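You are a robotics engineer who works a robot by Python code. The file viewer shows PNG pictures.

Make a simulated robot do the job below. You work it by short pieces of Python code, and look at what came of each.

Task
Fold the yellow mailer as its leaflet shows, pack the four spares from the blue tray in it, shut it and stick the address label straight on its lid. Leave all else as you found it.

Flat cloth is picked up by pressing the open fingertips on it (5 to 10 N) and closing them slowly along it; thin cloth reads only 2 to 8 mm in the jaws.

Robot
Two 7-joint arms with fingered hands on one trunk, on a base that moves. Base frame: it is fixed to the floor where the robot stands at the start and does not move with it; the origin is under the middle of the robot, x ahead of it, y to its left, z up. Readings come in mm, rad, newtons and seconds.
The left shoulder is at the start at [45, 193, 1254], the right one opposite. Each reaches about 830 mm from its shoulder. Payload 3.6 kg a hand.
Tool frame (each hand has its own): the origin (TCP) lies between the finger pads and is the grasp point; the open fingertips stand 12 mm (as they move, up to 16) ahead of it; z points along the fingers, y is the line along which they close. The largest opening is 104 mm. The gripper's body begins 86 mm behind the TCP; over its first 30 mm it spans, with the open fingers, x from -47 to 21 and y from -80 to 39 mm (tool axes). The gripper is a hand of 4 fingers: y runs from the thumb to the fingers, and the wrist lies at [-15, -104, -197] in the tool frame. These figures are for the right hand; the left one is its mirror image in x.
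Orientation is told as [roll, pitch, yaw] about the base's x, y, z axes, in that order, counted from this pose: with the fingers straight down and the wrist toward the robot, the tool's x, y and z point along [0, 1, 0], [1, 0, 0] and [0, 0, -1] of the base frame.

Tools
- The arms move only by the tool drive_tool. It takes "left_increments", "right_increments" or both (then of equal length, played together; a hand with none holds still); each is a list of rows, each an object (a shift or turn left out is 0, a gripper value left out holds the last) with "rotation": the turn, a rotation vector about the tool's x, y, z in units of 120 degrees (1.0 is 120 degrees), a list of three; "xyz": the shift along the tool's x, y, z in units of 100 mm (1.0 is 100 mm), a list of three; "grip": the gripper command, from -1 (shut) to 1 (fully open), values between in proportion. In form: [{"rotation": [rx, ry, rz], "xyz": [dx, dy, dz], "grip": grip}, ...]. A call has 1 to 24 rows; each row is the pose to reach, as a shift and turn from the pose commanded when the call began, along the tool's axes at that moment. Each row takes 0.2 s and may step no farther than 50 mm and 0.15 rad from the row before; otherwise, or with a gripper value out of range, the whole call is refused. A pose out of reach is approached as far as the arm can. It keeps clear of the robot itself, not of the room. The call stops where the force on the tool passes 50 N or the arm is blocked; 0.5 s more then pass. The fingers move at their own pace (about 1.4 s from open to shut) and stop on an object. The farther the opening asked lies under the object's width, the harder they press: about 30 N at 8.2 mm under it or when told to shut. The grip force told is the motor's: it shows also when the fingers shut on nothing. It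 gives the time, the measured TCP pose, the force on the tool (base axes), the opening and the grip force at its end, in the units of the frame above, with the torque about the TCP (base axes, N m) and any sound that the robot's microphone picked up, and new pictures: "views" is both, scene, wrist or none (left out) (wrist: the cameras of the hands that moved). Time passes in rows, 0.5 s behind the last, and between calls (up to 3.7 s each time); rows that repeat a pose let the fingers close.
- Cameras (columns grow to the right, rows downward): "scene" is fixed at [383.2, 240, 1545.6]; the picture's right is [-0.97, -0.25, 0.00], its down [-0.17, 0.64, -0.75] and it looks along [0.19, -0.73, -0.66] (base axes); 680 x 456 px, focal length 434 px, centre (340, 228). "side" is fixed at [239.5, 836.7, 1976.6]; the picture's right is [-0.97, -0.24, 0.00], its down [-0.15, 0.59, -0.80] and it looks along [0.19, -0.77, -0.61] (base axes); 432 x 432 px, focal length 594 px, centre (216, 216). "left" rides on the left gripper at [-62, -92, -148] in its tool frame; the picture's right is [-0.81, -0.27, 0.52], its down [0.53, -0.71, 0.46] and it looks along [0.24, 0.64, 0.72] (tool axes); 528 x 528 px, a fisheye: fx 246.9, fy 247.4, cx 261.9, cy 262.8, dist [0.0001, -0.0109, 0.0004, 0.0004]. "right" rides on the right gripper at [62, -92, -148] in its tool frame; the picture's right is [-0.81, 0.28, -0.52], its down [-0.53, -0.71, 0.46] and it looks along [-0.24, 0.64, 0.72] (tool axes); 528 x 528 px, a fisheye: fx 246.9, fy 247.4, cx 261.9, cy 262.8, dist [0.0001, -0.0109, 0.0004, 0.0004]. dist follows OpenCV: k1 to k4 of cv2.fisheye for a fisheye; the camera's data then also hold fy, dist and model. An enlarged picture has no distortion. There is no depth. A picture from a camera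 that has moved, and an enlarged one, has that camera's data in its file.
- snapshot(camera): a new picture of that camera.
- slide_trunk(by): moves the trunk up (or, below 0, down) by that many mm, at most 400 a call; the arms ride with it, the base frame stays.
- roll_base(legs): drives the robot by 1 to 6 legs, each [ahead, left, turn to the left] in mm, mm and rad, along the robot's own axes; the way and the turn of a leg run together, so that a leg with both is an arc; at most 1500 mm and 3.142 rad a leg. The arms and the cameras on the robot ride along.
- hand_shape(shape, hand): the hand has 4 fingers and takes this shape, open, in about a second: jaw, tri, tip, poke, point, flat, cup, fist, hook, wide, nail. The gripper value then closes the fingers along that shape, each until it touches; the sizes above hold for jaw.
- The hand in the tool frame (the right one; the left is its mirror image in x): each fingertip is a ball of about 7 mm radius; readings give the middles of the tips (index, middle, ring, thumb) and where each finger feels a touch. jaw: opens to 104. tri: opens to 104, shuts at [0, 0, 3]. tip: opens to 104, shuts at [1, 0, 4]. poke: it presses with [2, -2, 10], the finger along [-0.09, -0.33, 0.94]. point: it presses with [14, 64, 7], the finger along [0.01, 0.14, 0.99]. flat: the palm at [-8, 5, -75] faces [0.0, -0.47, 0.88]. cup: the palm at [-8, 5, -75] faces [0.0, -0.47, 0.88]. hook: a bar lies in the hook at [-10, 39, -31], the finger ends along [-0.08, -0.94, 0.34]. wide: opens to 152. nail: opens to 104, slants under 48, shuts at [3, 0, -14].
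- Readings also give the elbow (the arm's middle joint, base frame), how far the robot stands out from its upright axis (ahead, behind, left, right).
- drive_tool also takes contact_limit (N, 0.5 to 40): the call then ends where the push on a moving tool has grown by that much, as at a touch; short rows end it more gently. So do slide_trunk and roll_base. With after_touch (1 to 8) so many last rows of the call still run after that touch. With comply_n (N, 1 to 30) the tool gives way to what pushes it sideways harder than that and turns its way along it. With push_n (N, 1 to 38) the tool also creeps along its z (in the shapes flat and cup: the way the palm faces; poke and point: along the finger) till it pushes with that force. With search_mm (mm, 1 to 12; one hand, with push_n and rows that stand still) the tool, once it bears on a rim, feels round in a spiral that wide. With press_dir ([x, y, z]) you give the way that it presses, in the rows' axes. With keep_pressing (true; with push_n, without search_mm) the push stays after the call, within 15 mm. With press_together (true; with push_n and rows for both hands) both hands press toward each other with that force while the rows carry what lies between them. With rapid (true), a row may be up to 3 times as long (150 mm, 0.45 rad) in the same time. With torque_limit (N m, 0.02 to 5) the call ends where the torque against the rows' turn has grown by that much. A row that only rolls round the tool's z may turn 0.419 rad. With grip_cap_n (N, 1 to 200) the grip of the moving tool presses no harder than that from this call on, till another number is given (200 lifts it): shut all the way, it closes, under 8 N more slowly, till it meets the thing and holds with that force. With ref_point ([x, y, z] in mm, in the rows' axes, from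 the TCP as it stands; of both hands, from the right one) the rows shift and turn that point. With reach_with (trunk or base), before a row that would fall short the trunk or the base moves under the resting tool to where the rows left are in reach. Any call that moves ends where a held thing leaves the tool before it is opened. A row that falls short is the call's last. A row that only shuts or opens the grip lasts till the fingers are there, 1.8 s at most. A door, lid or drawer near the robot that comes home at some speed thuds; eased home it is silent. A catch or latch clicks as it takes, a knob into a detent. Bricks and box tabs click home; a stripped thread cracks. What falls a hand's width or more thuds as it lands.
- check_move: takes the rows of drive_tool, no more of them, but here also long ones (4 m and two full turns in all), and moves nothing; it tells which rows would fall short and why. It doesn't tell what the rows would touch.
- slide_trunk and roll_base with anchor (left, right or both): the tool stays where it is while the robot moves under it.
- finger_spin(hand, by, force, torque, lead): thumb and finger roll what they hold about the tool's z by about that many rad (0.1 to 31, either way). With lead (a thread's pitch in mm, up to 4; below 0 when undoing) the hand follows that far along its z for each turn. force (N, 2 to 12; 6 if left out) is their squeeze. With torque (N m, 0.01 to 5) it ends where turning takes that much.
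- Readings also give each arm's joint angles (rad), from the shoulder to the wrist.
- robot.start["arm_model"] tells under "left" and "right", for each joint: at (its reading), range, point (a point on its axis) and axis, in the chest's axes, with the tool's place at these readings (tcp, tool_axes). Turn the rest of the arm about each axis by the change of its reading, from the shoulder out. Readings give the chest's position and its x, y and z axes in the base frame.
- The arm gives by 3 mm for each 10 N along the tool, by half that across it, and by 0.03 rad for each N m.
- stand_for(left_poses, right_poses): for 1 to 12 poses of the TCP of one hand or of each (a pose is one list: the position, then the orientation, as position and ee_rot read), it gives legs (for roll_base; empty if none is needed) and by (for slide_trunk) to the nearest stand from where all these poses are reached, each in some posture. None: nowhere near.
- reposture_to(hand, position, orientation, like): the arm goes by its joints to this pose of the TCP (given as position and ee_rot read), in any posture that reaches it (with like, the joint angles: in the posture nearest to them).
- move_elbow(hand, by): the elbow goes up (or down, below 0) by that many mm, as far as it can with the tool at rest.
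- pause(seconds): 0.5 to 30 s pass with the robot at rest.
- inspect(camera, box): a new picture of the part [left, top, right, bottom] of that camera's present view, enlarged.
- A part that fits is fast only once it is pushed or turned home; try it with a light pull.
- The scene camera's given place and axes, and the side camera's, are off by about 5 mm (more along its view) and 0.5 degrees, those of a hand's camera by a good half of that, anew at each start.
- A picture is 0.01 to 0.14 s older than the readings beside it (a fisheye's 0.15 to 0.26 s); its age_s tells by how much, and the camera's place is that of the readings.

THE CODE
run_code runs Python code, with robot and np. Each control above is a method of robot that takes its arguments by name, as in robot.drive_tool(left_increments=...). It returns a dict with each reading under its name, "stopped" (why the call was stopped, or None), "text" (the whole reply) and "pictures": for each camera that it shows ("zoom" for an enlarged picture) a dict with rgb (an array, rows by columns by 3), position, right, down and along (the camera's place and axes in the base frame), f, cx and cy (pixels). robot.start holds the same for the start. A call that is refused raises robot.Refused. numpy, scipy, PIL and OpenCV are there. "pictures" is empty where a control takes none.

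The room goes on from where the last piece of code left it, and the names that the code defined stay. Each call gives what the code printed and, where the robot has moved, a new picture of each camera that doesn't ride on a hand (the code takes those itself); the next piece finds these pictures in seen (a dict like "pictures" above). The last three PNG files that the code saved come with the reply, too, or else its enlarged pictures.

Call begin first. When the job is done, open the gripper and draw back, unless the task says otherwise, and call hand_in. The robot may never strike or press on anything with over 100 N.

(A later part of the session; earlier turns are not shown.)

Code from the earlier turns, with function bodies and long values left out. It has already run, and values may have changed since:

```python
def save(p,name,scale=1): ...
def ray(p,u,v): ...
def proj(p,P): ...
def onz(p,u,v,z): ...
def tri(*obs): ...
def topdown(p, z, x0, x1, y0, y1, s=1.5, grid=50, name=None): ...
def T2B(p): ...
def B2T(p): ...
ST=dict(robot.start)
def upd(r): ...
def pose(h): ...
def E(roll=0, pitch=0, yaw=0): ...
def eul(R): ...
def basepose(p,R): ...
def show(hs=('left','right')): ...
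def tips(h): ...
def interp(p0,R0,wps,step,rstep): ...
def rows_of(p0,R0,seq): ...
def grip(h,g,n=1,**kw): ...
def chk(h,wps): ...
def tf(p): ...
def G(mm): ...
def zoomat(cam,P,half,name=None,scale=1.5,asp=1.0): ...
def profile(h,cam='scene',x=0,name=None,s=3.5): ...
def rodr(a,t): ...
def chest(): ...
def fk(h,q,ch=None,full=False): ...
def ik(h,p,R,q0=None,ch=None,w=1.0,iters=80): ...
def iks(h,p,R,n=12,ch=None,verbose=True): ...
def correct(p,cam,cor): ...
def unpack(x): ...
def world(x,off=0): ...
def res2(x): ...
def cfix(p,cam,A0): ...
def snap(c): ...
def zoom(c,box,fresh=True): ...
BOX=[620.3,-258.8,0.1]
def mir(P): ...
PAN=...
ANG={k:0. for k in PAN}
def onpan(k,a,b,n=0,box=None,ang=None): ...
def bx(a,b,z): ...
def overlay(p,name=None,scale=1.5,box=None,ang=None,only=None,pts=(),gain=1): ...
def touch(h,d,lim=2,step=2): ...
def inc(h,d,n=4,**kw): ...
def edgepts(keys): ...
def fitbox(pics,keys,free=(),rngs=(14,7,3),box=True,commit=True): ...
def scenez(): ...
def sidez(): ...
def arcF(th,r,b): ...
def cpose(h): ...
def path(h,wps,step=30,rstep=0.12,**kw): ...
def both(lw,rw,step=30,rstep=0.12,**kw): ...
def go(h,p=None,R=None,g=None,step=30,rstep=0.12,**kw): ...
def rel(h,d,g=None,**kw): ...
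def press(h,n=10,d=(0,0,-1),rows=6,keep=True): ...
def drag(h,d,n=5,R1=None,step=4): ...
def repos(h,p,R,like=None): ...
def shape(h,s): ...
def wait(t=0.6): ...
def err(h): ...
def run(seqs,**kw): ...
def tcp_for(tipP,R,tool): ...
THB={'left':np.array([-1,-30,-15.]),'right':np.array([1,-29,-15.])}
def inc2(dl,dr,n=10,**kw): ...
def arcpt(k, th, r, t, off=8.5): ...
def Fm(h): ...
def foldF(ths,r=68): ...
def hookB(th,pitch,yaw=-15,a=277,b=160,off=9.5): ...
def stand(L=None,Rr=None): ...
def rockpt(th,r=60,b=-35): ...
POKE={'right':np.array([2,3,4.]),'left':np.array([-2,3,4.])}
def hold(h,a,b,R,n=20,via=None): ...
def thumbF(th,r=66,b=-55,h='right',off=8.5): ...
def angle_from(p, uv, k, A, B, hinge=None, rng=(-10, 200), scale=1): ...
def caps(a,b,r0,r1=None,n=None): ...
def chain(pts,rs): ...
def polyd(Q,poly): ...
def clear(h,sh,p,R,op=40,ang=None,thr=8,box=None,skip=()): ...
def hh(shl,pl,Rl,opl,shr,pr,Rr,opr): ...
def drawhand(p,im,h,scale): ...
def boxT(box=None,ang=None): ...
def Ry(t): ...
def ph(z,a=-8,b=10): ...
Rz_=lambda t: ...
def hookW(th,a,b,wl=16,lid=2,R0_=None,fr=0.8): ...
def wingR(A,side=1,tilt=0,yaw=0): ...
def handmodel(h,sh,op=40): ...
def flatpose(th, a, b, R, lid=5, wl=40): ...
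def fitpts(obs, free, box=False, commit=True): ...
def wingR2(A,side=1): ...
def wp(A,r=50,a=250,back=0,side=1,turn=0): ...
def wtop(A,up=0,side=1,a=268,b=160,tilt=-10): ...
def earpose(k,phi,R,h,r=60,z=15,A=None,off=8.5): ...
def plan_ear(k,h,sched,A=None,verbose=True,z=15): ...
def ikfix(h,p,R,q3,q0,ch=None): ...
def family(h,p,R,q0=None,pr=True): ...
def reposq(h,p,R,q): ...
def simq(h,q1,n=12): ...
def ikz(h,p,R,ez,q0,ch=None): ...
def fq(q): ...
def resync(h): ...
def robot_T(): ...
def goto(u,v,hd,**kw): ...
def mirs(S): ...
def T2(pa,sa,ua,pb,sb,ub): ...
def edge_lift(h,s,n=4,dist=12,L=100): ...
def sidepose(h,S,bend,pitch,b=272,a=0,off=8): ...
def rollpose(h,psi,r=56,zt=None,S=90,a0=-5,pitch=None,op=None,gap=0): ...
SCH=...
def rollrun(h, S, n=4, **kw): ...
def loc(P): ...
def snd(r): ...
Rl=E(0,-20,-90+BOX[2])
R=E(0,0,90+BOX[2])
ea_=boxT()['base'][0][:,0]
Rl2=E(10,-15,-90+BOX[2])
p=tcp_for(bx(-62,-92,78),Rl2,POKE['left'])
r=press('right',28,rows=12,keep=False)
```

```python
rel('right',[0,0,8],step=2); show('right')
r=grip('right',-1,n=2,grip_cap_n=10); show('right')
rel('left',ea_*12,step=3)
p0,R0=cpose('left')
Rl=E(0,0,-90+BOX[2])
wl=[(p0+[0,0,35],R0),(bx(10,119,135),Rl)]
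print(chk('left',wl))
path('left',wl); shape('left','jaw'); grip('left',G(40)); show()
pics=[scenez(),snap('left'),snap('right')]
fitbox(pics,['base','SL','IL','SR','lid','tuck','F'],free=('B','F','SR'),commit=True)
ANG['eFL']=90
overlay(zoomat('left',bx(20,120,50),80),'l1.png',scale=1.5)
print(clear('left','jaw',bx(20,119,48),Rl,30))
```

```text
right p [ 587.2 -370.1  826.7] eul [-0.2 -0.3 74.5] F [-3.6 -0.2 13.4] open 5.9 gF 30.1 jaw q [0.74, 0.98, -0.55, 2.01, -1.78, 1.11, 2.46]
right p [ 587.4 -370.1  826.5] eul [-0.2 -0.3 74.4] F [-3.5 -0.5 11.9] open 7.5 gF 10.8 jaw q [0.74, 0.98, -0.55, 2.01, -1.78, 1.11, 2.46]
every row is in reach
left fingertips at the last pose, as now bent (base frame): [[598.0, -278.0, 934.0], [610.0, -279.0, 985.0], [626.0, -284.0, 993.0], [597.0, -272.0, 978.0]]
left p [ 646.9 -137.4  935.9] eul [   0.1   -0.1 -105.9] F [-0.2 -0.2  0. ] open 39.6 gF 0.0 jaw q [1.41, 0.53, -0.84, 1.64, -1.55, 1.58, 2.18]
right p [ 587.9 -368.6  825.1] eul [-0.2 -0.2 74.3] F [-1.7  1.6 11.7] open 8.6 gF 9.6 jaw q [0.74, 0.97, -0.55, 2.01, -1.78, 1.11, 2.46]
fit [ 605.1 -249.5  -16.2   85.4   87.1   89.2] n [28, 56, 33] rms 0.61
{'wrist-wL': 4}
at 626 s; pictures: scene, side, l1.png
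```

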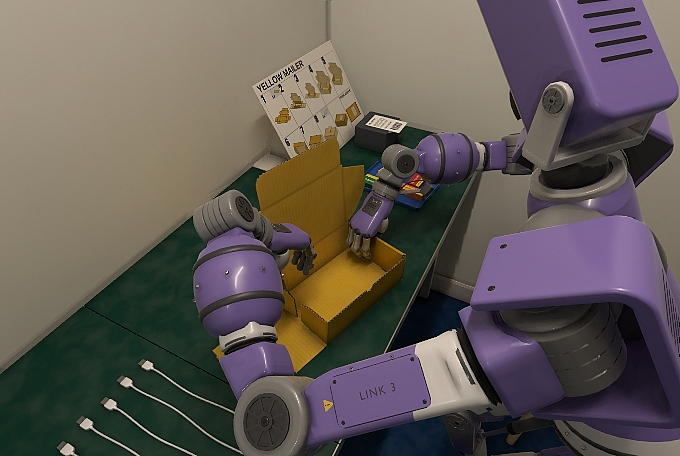

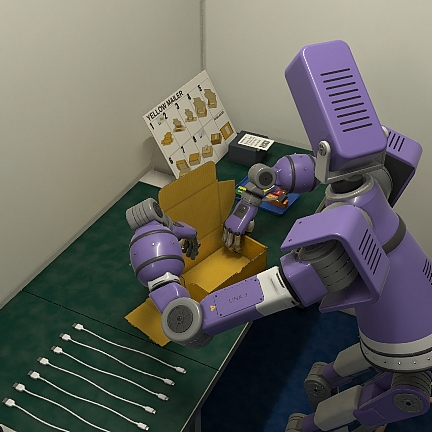

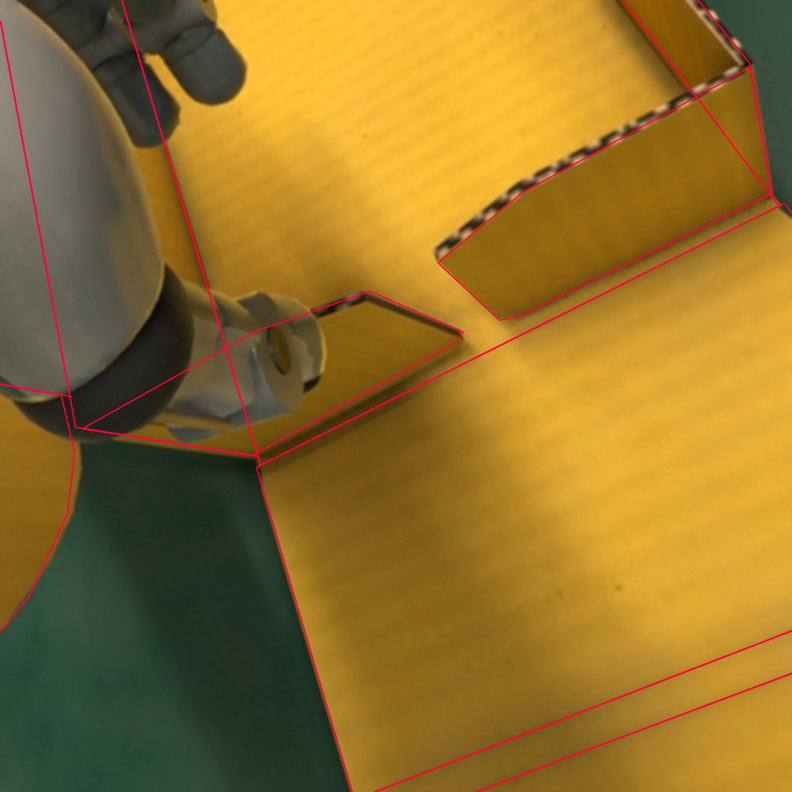

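```python
ea_=boxT()['base'][0][:,0]; eb_=boxT()['base'][0][:,1]
Rl=E(12,0,-90+BOX[2]); p=bx(24,119.5,48)
print(clear('left','jaw',p,Rl,30,ang={'B':91}))
path('left',[(bx(10,119.5,110),Rl),(p,Rl)],step=15)
grip('left',-1,n=2,grip_cap_n=15); show()
def rotabout(h,c,axis,deg,n=4,**kw):
    p,R=cpose(h); seq=[]
    for t in np.linspace(deg/n,deg,n):
        Q=rodr(np.asarray(axis,float),np.radians(t)); seq.append((c+Q@(p-c),Q@R,None))
    return run({h:seq},**kw)
c=bx(79,120,0)
for i in range(3):
    r=rotabout('left',c,eb_,-2.2,n=4); snd(r); print(Fm('left'),Fm('right'))
    fitbox([scenez(),sidez()],['lid','tuck'],free=('B',),box=False,commit=True)
zoomat('right',bx(-76,-118,77),20,'r0.png',scale=1.0)
zoomat('left',bx(-42,-117,3),22,'l0.png',scale=1.3)
```

```text
{}
left p [ 662.4 -141.9  849.9] eul [  12.1    0.3 -106.5] F [ 0.  -0.5  1.1] open 0.0 gF 15.1 jaw q [1.22, 0.56, -0.87, 1.66, -1.73, 1.31, 1.96]
right p [ 587.8 -368.7  825.1] eul [-0.2 -0.3 74.3] F [-1.2  1.9 11.5] open 8.2 gF 10.1 jaw q [0.74, 0.97, -0.55, 2.01, -1.78, 1.11, 2.46]
  sounds: []
[ 0.1 -2.7  0. ] [-2.   1.2 11.7]
fit [ 605.1 -249.5  -16.2   86. ] n [9, 13] rms 0.4
  sounds: []
[-0.2 -2.3  0.5] [-2.3  1.3 11.4]
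fit [ 605.1 -249.5  -16.1   88.3] n [9, 15] rms 0.45
  sounds: []
[-1.8 -2.   0.6] [-0.4  0.4 11.4]
fit [ 605.1 -249.5  -16.1   90.5] n [9, 17] rms 0.6
at 634 s; pictures: scene, side, r0.png, l0.png
```

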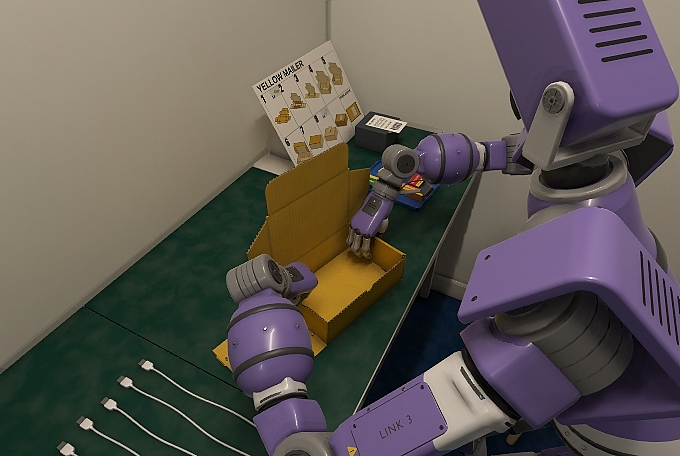

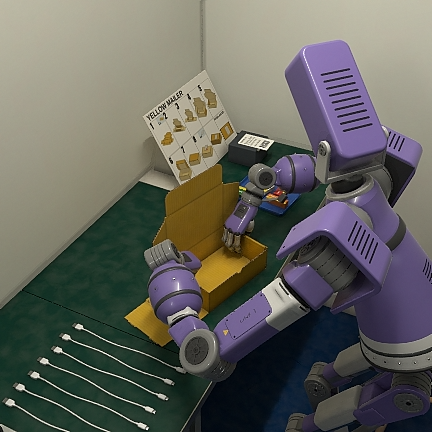

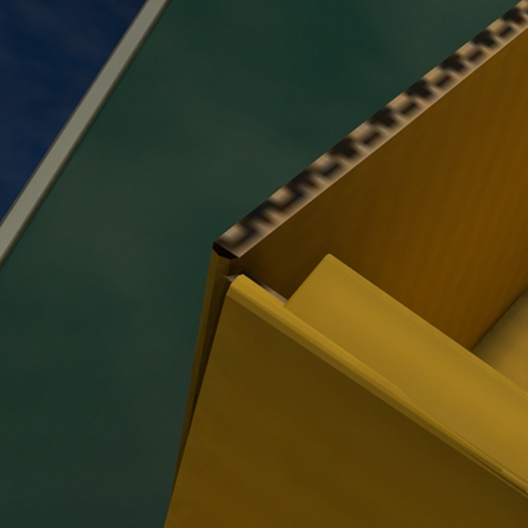

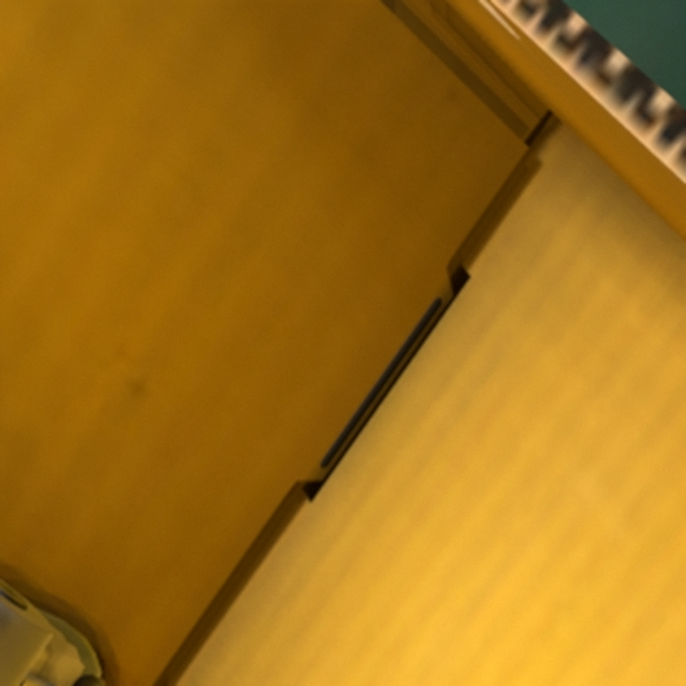

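```python
r=grip('right',-1,n=3,grip_cap_n=40); snd(r); show('right')
zoomat('left',bx(-42,-117,3),18,'l0.png',scale=1.3)
r=press('right',36,rows=14,keep=False); snd(r); show(); print([loc(t) for t in tips('right')])
zoomat('right',bx(-76,-118,77),20,'r1.png',scale=1.0)
zoomat('left',bx(-42,-117,3),18,'l1.png',scale=1.3)
print(r['text'][:400])
```

```text
sounds: []
right p [ 588.8 -370.8  824.3] eul [-0.2 -0.2 74.3] F [-0.5  0.3 10.3] open 6.5 gF 29.9 jaw q [0.74, 0.97, -0.55, 2.01, -1.78, 1.11, 2.46]
  sounds: []
left p [ 657.5 -141.   842.3] eul [  18.6    0.3 -106.4] F [ 1.9 -2.6 -0.6] open 0.0 gF 15.2 jaw q [1.14, 0.62, -0.86, 1.75, -1.79, 1.21, 1.92]
right p [ 589.5 -369.8  823.6] eul [-0.6 -0.5 74.3] F [-6.  -3.4 36.9] open 7.1 gF 30.0 jaw q [0.73, 0.97, -0.55, 2.0, -1.79, 1.1, 2.45]
[array([  11.5, -110.4,   18.1]), array([  29.3, -110.9,   19. ]), array([  45. , -110. ,   21.1]), array([  18. , -128.4,   19. ])]
t: 637.7
left_position: [610.0, -282.9, 842.3]
left_ee_rot: [0.324, 0.005, -2.08]
left_contact_force: [1.3, -3.0, -0.6]
left_mean force: [0.82, -2.62, 0.36]
left_wrist_torque: [0.04, -0.03, -0.13]
left_opening: 0.0
left_gripper_force: 15.2
left_shape: jaw
left_fingertips: [[-6.9, 4.3, 3.4], [11.1, 5.3, 2.5], [28.4, 4.3, 1.4], [0.5, -9.2, 2.7]]
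left_touch: [[-7.2, -0.7, 3.6], [10.6, -1.4, 3.1], [28
at 638 s; pictures: scene, side, l0.png, r1.png, l1.png
```

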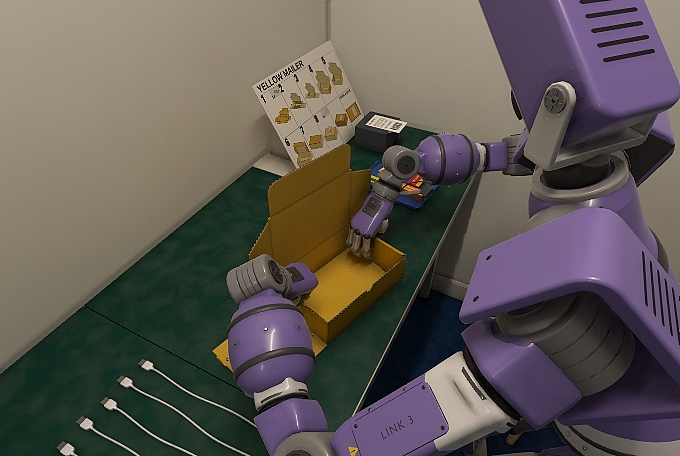

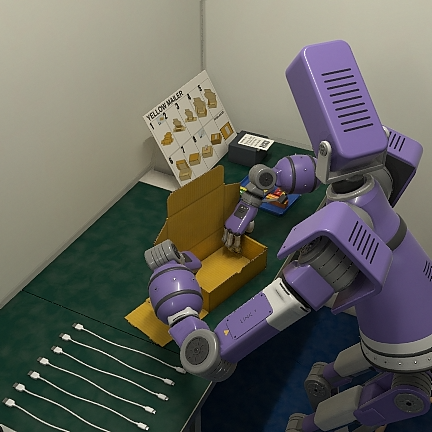

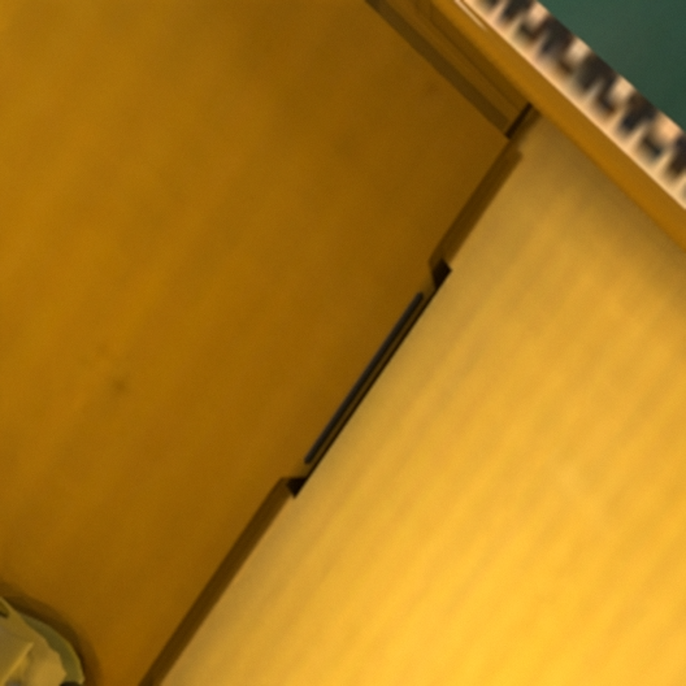

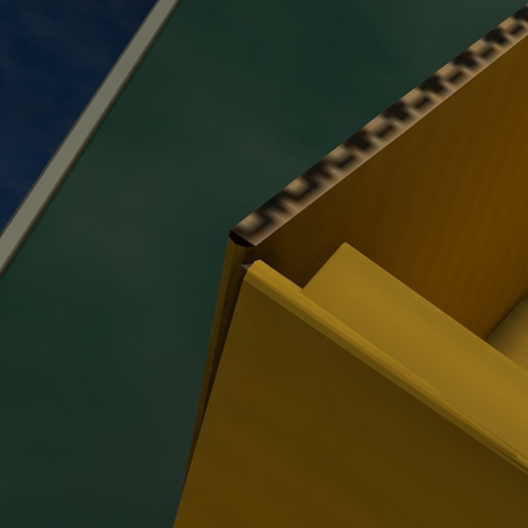

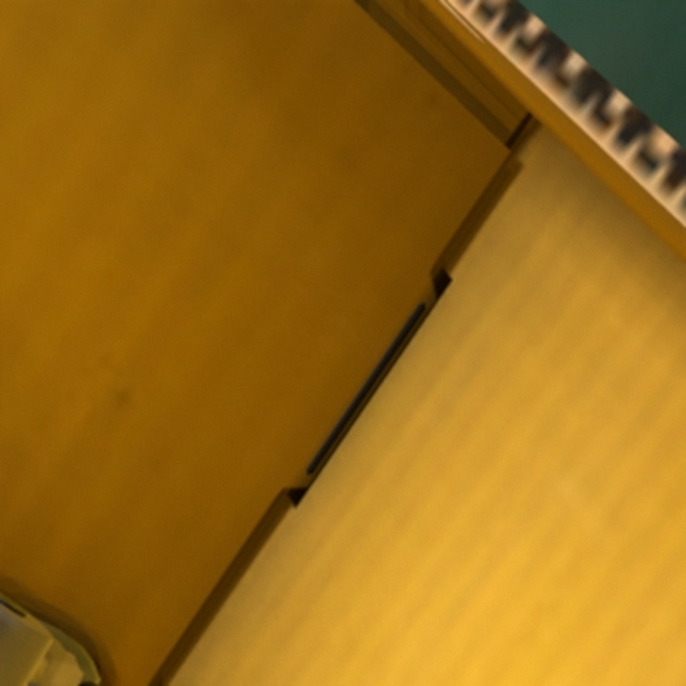

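```python
rel('right',[0,0,11],step=3); show('right')
for op in (14,20):
    r=grip('right',G(op),n=2); snd(r); show('right'); print([loc(t) for t in tips('right')],ST['right_touch'])
    zoomat('left',bx(-42,-113,3),18,'l%d.png'%op,scale=1.3)
zoomat('right',bx(-76,-118,77),20,'r1.png',scale=1.0)
```

```text
right p [ 589.2 -369.6  824.2] eul [-0.3 -0.5 74.3] F [-1.9  2.5 13.7] open 6.7 gF 30.2 jaw q [0.74, 0.97, -0.55, 2.01, -1.78, 1.11, 2.46]
  sounds: []
right p [ 590.5 -368.9  825.2] eul [ 0.1 -0.2 74.3] F [ 1.   1.8 -0.2] open 15.8 gF 0.1 jaw q [0.75, 0.97, -0.55, 2.01, -1.78, 1.12, 2.47]
[array([  10.5, -104.9,   19. ]), array([  30. , -104.3,   20.3]), array([  46. , -104.8,   22.5]), array([  18.1, -130.4,   20.1])] [[8.5, 8.3, 3.7], [-11.3, 7.9, 2.6], [-27.8, 7.2, 0.1], None]
  sounds: []
right p [ 590.4 -369.   825.3] eul [ 0.1 -0.2 74.3] F [ 0.5  1.7 -0.5] open 22.3 gF 0.1 jaw q [0.75, 0.97, -0.55, 2.01, -1.78, 1.12, 2.47]
[array([  13.7, -100.8,   19.2]), array([  29.5, -100.8,   18.6]), array([  46.6, -101.6,   22.8]), array([  19.4, -136.2,   20.7])] [None, [-10.7, 11.1, 3.3], None, None]
at 643 s; pictures: scene, side, l14.png, l20.png, r1.png
```

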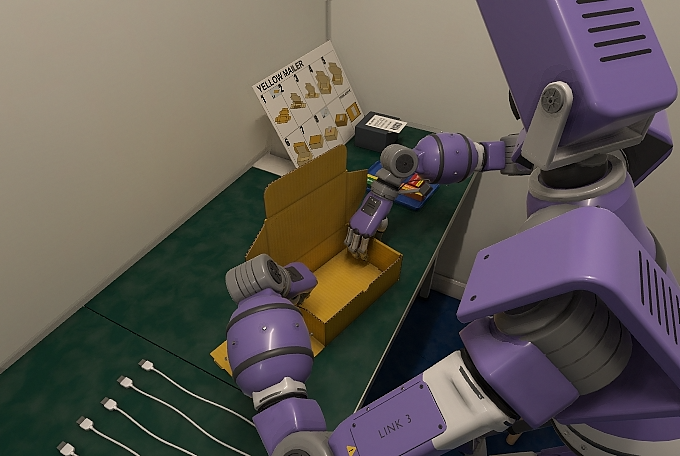

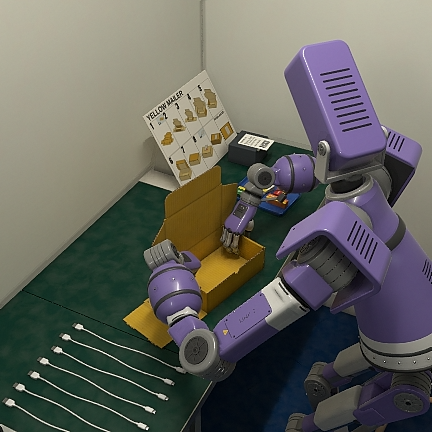

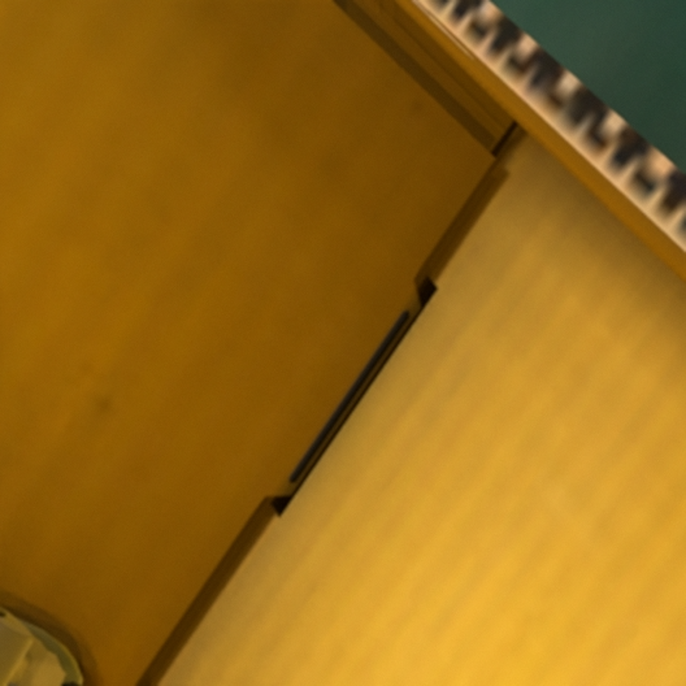

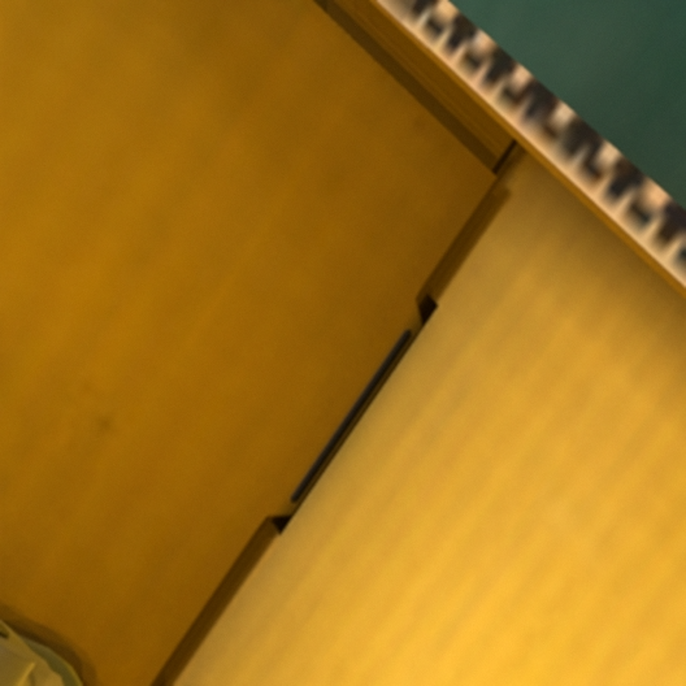

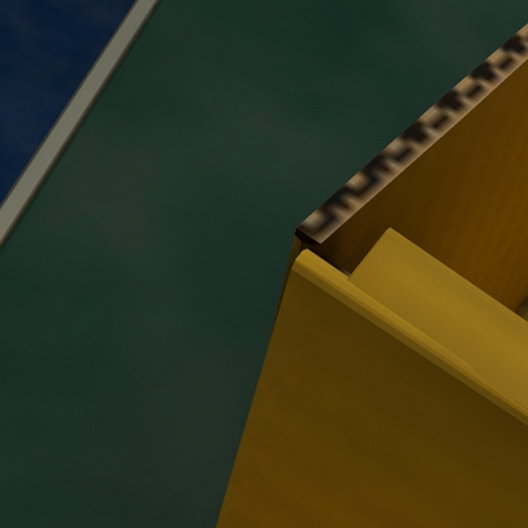

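```python
for op in (30,45):
    r=grip('right',G(op),n=3); snd(r); show(); print([loc(t) for t in tips('right')],ST['right_touch'])
    zoomat('left',bx(-42,-110,3),25,'l%d.png'%op,scale=1.3)
zoomat('scene',bx(0,-110,30),110,'s1.png',scale=1.5)
```

```text
sounds: []
left p [ 658.7 -140.4  843.5] eul [  18.4    0.2 -106.2] F [ 1.1 -0.   0.2] open 0.0 gF 15.2 jaw q [1.14, 0.62, -0.85, 1.76, -1.79, 1.21, 1.92]
right p [ 590.4 -369.1  825.2] eul [ 0.1 -0.1 74.3] F [-0.2 -0.   0. ] open 32.4 gF 0.1 jaw q [0.75, 0.97, -0.55, 2.01, -1.78, 1.12, 2.47]
[array([ 13.4, -96.9,  18.9]), array([ 30.3, -97.4,  18.9]), array([ 46.9, -97.7,  23.3]), array([  19.3, -141.8,   20.8])] [None, [-10.7, 11.1, 3.3], None, None]
  sounds: []
left p [ 658.7 -140.3  843.4] eul [  18.4    0.2 -106.1] F [1.3 0.2 1. ] open 0.0 gF 15.0 jaw q [1.14, 0.62, -0.85, 1.76, -1.79, 1.21, 1.92]
right p [ 590.4 -369.   825.2] eul [ 0.1 -0.1 74.3] F [-0.1  0.3 -0.3] open 44.7 gF 0.0 jaw q [0.75, 0.97, -0.55, 2.01, -1.78, 1.12, 2.47]
[array([ 13.3, -90.1,  19. ]), array([ 29.9, -90. ,  18.7]), array([ 47.1, -88.4,  23.2]), array([  19.1, -148.9,   20.9])] [None, [-10.7, 11.1, 3.3], None, None]
at 645 s; pictures: scene, side, l30.png, l45.png, s1.png
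```

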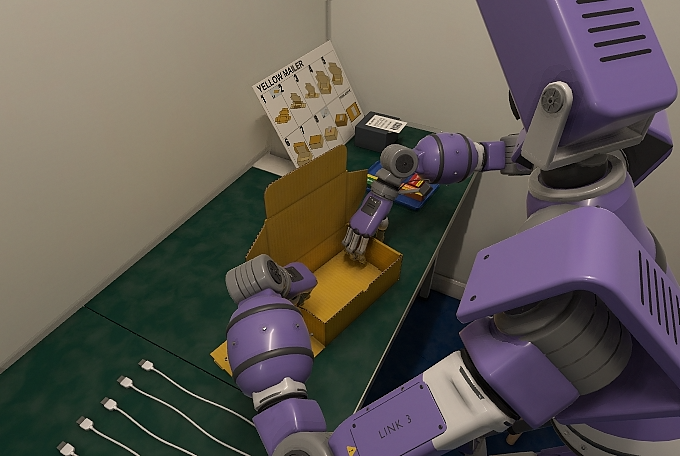

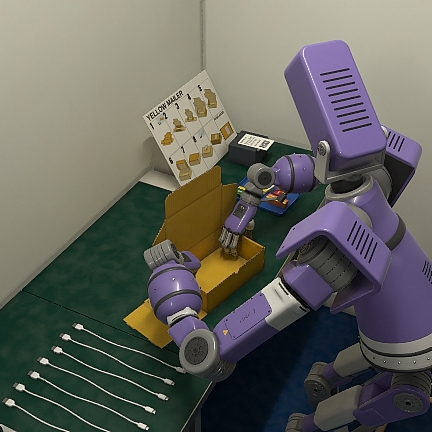

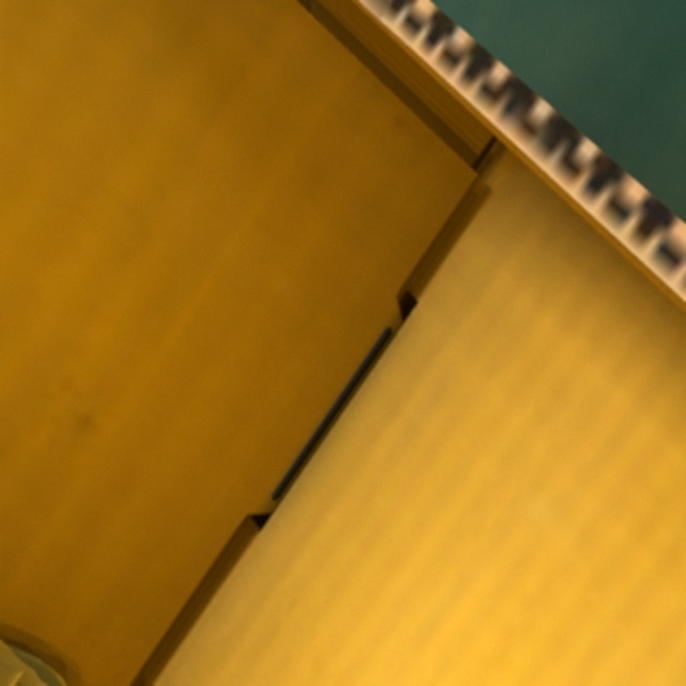

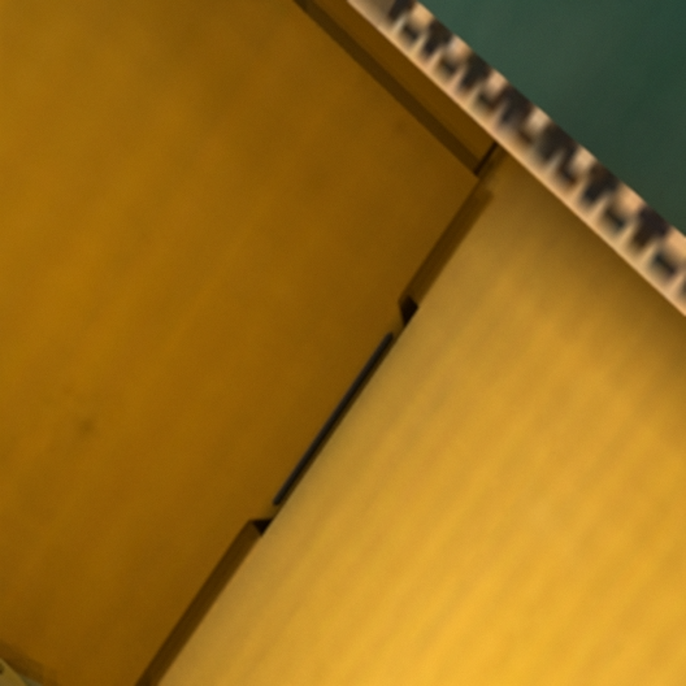

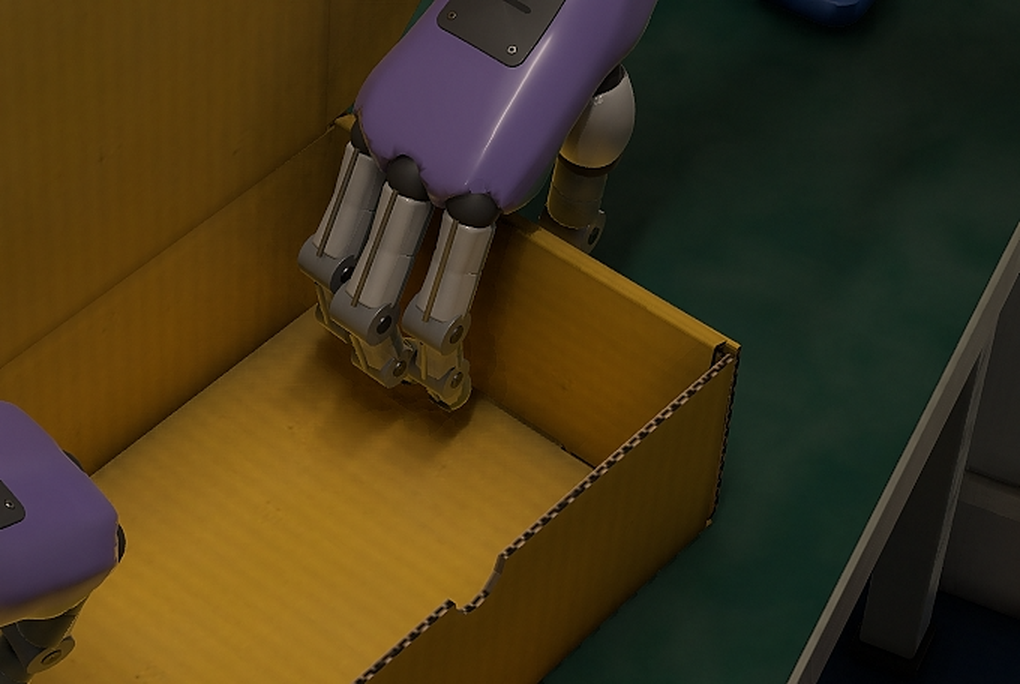

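```python
print(list(r.keys()))
_upd0=upd
def upd(r):
    out=_upd0(r)
    for l in r['text'].split('\n'):
        if any(w in l.lower() for w in('sound','click','heard','thud','crack','microphone')): print('   SOUND:',l[:200])
    return out
r=grip('left',G(30),n=2); wait(3)
zoomat('left',bx(-42,-110,3),25,'l1.png',scale=1.3)
pics=[scenez(),snap('left'),snap('right')]
fitbox(pics,['base','SL','IL','SR','lid','tuck','F'],free=('B','F','SR'),commit=True)
zoomat('right',bx(-76,-118,77),20,'r1.png',scale=1.0)
```

```text
['stopped', 'text', 't', 'left_position', 'left_ee_rot', 'left_contact_force', 'left_mean force', 'left_wrist_torque', 'left_opening', 'left_gripper_force', 'left_shape', 'left_fingertips', 'left_touch', 'left_joint angles', 'left_elbow', 'right_position', 'right_ee_rot', 'right_contact_force', 'right_mean force', 'right_wrist_torque', 'right_opening', 'right_gripper_force', 'right_shape', 'right_fingertips', 'right_joint angles', 'right_elbow', "right joints allow a turn about the tool's z of", 'trunk travel left (down, up)', 'robot x, y, heading', 'stands out', 'chest position', 'chest axes', 'pictures']
fit [ 609.  -243.6  -15.5   92.3   88.    88.9] n [25, 57, 19] rms 1.08
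at 650 s; pictures: scene, side, l1.png, r1.png
```

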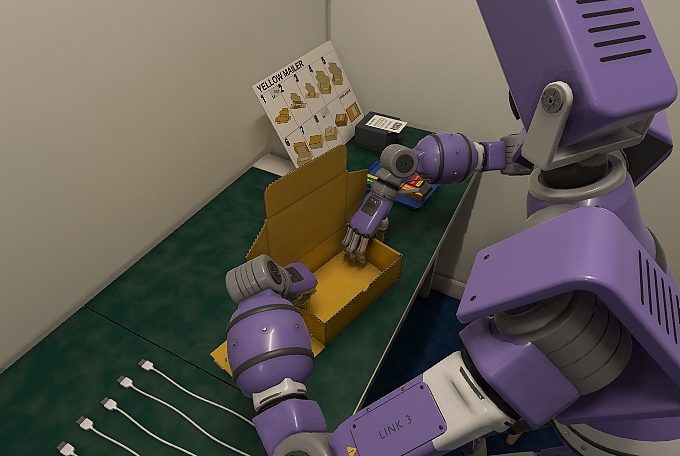

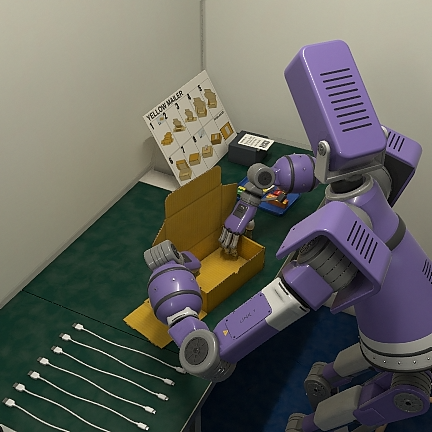

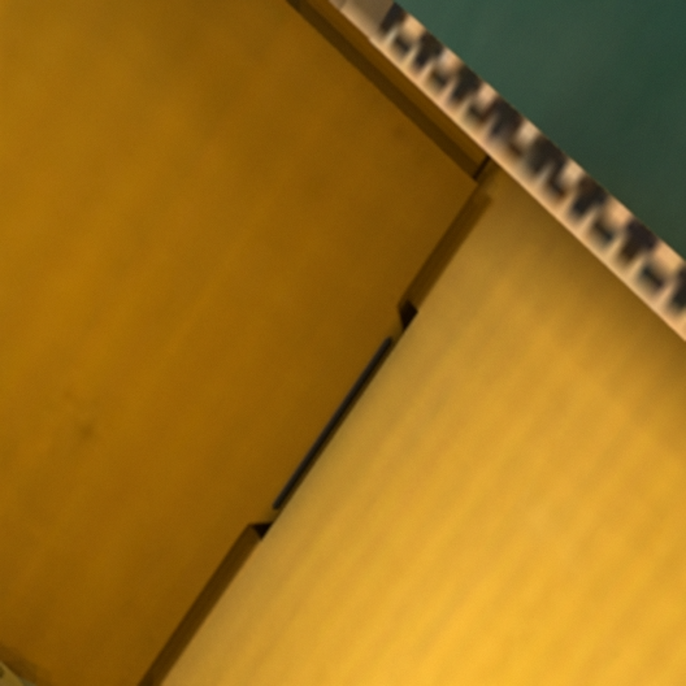

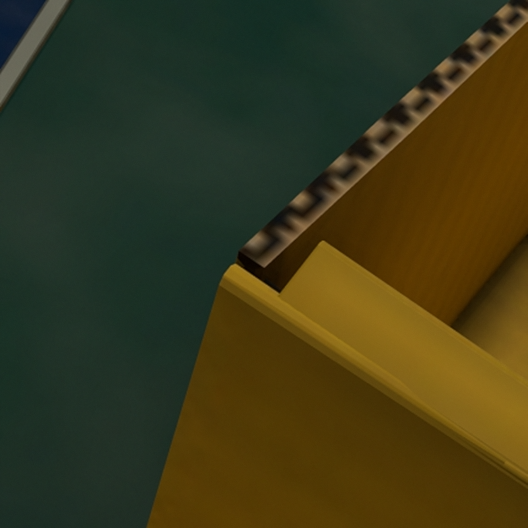

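```python
def upd(r):
    for h in ('left','right'):
        if h+'_position' in r and h+'_touch' not in r: ST[h+'_touch']=None
    out=_upd0(r)
    for l in r['text'].split('\n'):
        if any(w in l.lower() for w in('sound','click','heard','thud','crack','microphone')): print('   SOUND:',l[:200])
    return out
print(PAN['wL'],PAN['lid'],PAN['tuck'])
resync('left'); resync('right')
pl,Rl=cpose('left'); pr,Rr=cpose('right')
both([(pl-Rl[:,2]*45,Rl,None),(pl-Rl[:,2]*75-ea_*25,Rl,None)],[(pr+[0,0,50],Rr,None),(pr+[0,0,100],Rr,None)],step=12)
shape('right','poke'); show()
pics=[scenez(),snap('left'),snap('right'),sidez()]
fitbox(pics,['base','SL','IL','SR','lid','tuck','F','wL','wR'],free=('B','F','SR','lid','wL'),commit=True)
overlay(pics[0],'s1.png',scale=1.5)
```

```text
('lid', ((0, 113), (1, 0)), [(161, 113), (166, 130), (177, 146), (197, 164), (225, 181.5), (282, 181.5), (306, 113)]) ('B', ((158, 0), (0, -1)), [(158, -113), (313, -113), (313, 113), (158, 113)]) ('lid', ((313, 0), (0, -1)), [(313, -108), (365, -108), (379, -102), (385, -88), (385, 88), (379, 102), (365, 108), (313, 108)])
left p [ 610.  -124.7  913.5] eul [  18.4    0.2 -106.1] F [-0.1 -0.3 -0.3] open 30.8 gF 0.0 jaw q [1.16, 0.75, -0.78, 2.06, -1.73, 1.3, 2.13]
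right p [ 587.7 -370.1  917.8] eul [ 0.1 -0.1 74.3] F [ 1.  -0.6  0.9] open 0.1 gF 0.0 poke q [0.89, 1.04, -0.46, 2.15, -1.66, 1.28, 2.63]
fit [ 610.  -243.7  -14.9   94.3   87.2   89.2   -3.9   17.8] n [37, 95, 40, 74] rms 0.83
at 655 s; pictures: scene, side, s1.png
```

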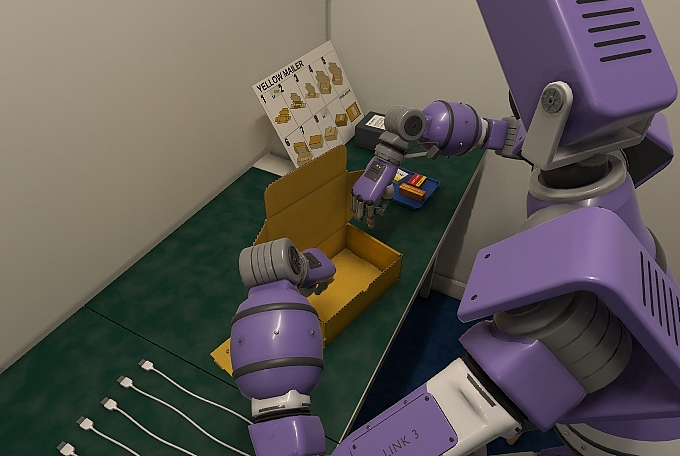

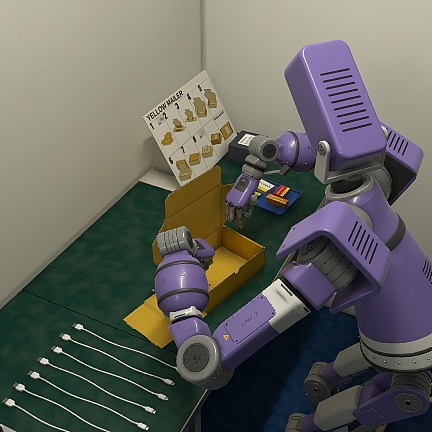

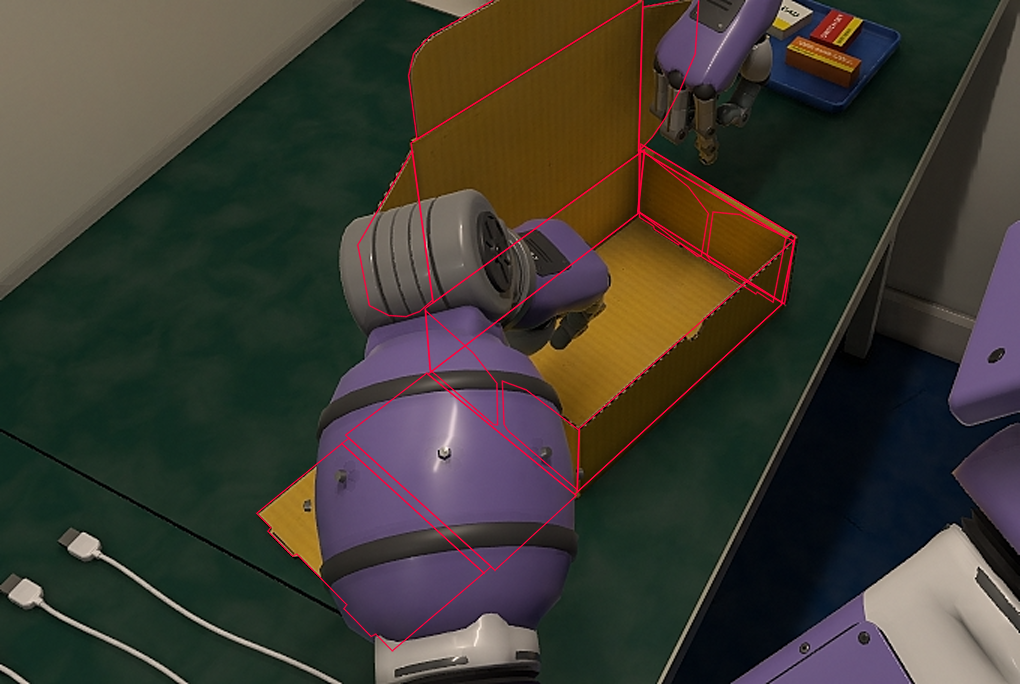

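```python
ANG['lid']=-1
fitbox(pics,['base','SL','IL','SR','lid','tuck','F','wL','wR'],free=('B','F','SR','wL'),commit=True)
print(robot_T())
```

```text
fit [ 610.  -243.6  -14.9   92.3   87.    89.1   19.1] n [35, 94, 38, 71] rms 0.86
(array([ 184.5, -206. ]), np.float64(1.8334649444186344))
at 655 s; pictures: none, as the robot has not moved
```

```python
def chestAt(u,v,hd):
    (u0,v0),h0=robot_T(); P,A=chest(); Q=rodr(np.array([0,0,1.]),np.radians(hd-h0))
    return np.array([u,v,0])+Q@(P-np.array([u0,v0,0])),Q@A
Q6P=[0,1.0,-0.3,1.6,-0.6,1.0,1.2]
def seqik(h,poses,ch=None,q0=None,verbose=False):
    q=np.array(q0 if q0 is not None else ST[h+'_joint angles']); out=[]
    for p,R in poses:
        q,e,m,pts=ik(h,np.asarray(p,float),R,q,ch); out.append((round(float(e),1),round(float(m),2),int(pts[3][2])))
        if verbose: print(fq(q),out[-1],np.round(pts[3]))
    return out
Rn=E(0,-6,-90+BOX[2])
Lp=[(tcp_for(bx(0,297,8),Rn,THB['left']),Rn)]+[sidepose('left',*s) for s in[(2,14,-14),(45,30,-18),(92,48,-22)]]+[rollpose('left',**s)[:2] for s in SCH[::2]+SCH[-1:]]
Wp=[wtop({},up=70),wtop({}),wtop({'wL':-25})]
Rh=E(0,-14,90+BOX[2]); Hp=[(tcp_for(bx(5,-28,8),Rh,POKE['right']),Rh)]
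for st in [(184.5,-206,1.8),(184,-206,-12),(190,-180,-18),(200,-160,-22)]:
    ch=chestAt(*st); print(st); print(' L',seqik('left',Lp,ch)); print(' W',seqik('left',Wp,ch)); print(' R',seqik('right',Hp,ch))
print(ST['stands out'])
```

```text
(184.5, -206, 1.8)
 L [(0.0, 0.69, 1076), (0.0, 0.68, 1073), (0.0, 0.76, 1113), (0.0, 0.88, 1102), (0.0, 0.55, 1113), (0.0, 0.8, 1095), (0.0, 0.87, 1065), (0.0, 0.95, 1080), (0.0, 0.95, 1081), (0.0, 0.94, 1080), (0.0, 0.92, 1083)]
 W [(236.4, 0.0, 979), (221.6, 0.0, 937), (9.8, 0.0, 994)]
 R [(0.0, 0.61, 960)]
(184, -206, -12)
 L [(0.0, 0.77, 1087), (0.0, 0.78, 1088), (0.0, 0.84, 1126), (0.0, 0.67, 1114), (0.0, 0.63, 1128), (0.0, 0.87, 1113), (0.0, 0.88, 1085), (0.0, 0.76, 1097), (0.0, 0.74, 1096), (0.0, 0.75, 1094), (0.0, 0.73, 1096)]
 W [(284.4, 0.0, 969), (210.4, 0.0, 923), (17.1, 0.0, 970)]
 R [(0.0, 0.67, 978)]
(190, -180, -18)
 L [(0.0, 0.86, 1095), (0.0, 0.88, 1097), (0.0, 0.75, 1135), (0.0, 0.57, 1120), (0.0, 0.74, 1143), (0.0, 0.75, 1125), (0.0, 0.77, 1095), (0.0, 0.66, 1106), (0.0, 0.64, 1104), (0.0, 0.65, 1102), (0.0, 0.63, 1102)]
 W [(345.0, 0.0, 964), (242.5, 0.0, 916), (22.7, 0.0, 956)]
 R [(0.0, 0.76, 1002)]
(200, -160, -22)
 L [(0.0, 0.94, 1106), (0.0, 0.95, 1107), (0.0, 0.65, 1146), (0.0, 0.49, 1123), (0.0, 0.84, 1164), (0.0, 0.65, 1137), (0.0, 0.67, 1104), (0.0, 0.57, 1114), (0.0, 0.56, 1110), (0.0, 0.56, 1107), (0.0, 0.55, 1105)]
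 W [(384.8, 0.0, 961), (274.1, 0.0, 911), (27.3, 0.0, 946)]
 R [(0.0, 0.83, 1011)]
[469.0, 260.0, 467.0, 534.0]
at 655 s; pictures: none, as the robot has not moved
```

```python
for tilt in (-90,-70,-50,-30,30,50,70):
    W=[wtop({},a=250,b=165,tilt=tilt),wtop({'wL':-28},a=250,b=165,tilt=tilt)]
    p,R=W[0]; W=[(p-R[:,2]*45,R)]+W
    print(tilt,np.round(R[:,2],2),seqik('left',W),clear('left','jaw',*W[1],30))
```

```text
-90 [ 0.1 -1.   0. ] [(0.0, 0.81, 1087), (0.0, 0.77, 1073), (17.2, 0.0, 1072)] {}
-70 [ 0.1 -0.9 -0.3] [(0.0, 0.61, 1152), (0.0, 0.6, 1113), (0.0, 0.4, 1118)] {}
-50 [ 0.1 -0.8 -0.6] [(74.4, 0.0, 954), (75.6, 0.0, 940), (0.0, 0.38, 1163)] {}
-30 [ 0.1 -0.5 -0.9] [(104.8, 0.0, 950), (107.9, 0.0, 933), (10.9, 0.0, 1104)] {}
30 [-0.   0.5 -0.9] [(352.1, 0.0, 1008), (342.8, 0.0, 981), (12.4, 0.0, 970)] {'palm-lid': 2, 'palm-tuck': -13}
50 [-0.   0.8 -0.7] [(366.8, 0.0, 1051), (368.4, 0.0, 1026), (151.4, 0.0, 991)] {'palm-lid': -14, 'palm-tuck': -15, 'palm-wL': 5, 'wrist-tuck': -1, 'thumb-lid': 6, 'thumb-tuck': 7}
70 [-0.1  0.9 -0.3] [(339.1, 0.0, 1081), (360.9, 0.0, 1063), (302.5, 0.0, 1026)] {'palm-lid': -17, 'palm-tuck': -16, 'wrist-lid': -10, 'wrist-tuck': -10, 'thumb-lid': 1}
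at 655 s; pictures: none, as the robot has not moved
```

```python
def pathclear(h,wps,sh=None,op=None,thr=12,ang=None,start=None,skip=()):
    worst={}; sh=sh or ST[h+'_shape']; op=ST[h+'_opening'] if op is None else op
    for s in interp(*(start or cpose(h)),[w[:2] for w in wps],15,0.08):
        for k,v in clear(h,sh,s[0],s[1],op,ang=ang,thr=thr,skip=skip).items(): worst[k]=min(v,worst.get(k,99))
    return worst
ea_=boxT()['base'][0][:,0]; eb_=boxT()['base'][0][:,1]
pw,Rw=wtop({},a=250,b=165,tilt=-75)
p0,R0=cpose('left')
wl=[(p0+eb_*110-ea_*10+[0,0,20],R0),(pw-Rw[:,2]*60,Rw)]
print(chk('left',wl+[(pw,Rw)]),pathclear('left',wl+[(pw,Rw)],op=40))
wr=[(tcp_for(bx(0,-28,110),Rh,POKE['right']),Rh)]
print(pathclear('right',wr+Hp))
```

```text
every row is in reach
left fingertips at the last pose, as now bent (base frame): [[687.0, -266.0, 979.0], [688.0, -262.0, 962.0], [689.0, -254.0, 948.0], [643.0, -257.0, 972.0]] {}
{'wrist-wR': 5, 'itip-base': 0, 'itip-table': 2}
at 655 s; pictures: scene, side
```

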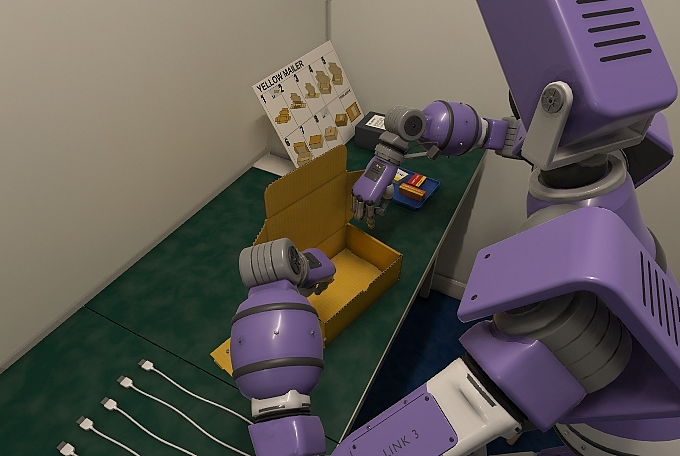

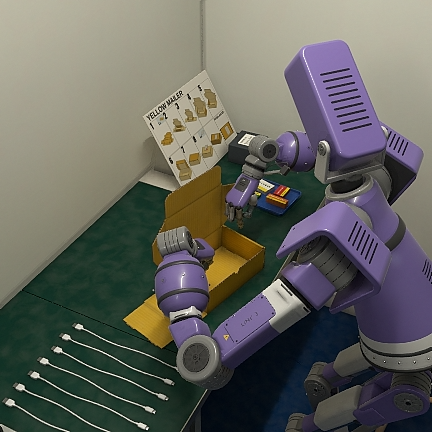

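```python
path('left',wl); grip('left',G(44))
Rh=E(0,-14,90+BOX[2]+4)
hold('right',-5,-28,Rh,n=18,via=[(tcp_for(bx(-10,-40,110),Rh,POKE['right']),Rh)])
pics=[scenez(),snap('left'),snap('right'),sidez()]
fitbox(pics,['base','SL','IL','SR','lid','tuck','F','wL','wR'],free=('B','F','SR','wL'),commit=True)
pw,Rw=wtop({},a=250,b=163,tilt=-75)
go('left',pw,Rw,step=15); show('left')
overlay(zoomat('left',pw,70),'l1.png',scale=1.2)
```

```text
STOPPED: stopped in row 4 (right hand): the force on the tool changed by as much as was asked; the commanded pose now l
right p [ 598.4 -271.1  812.6] eul [ -0.3 -14.8  79.4] F [-2.  -1.9 18.7] open 0.1 gF 0.1 poke q [0.74, 0.74, -0.6, 1.9, -1.74, 1.0, 2.29]
[[5.1, 3.7, 9.7], None, None, None]
fit [ 607.9 -243.1  -14.9   91.8   89.9   89.2   18.7] n [54, 63, 44, 55] rms 0.7
left p [ 706.4 -102.5  973.5] eul [-75.1  -0.7   3.7] F [-0.3  0.   0.3] open 43.3 gF 0.2 jaw q [1.23, 1.07, -1.18, 1.87, -0.52, 0.1, 3.03]
at 668 s; pictures: scene, side, l1.png
```

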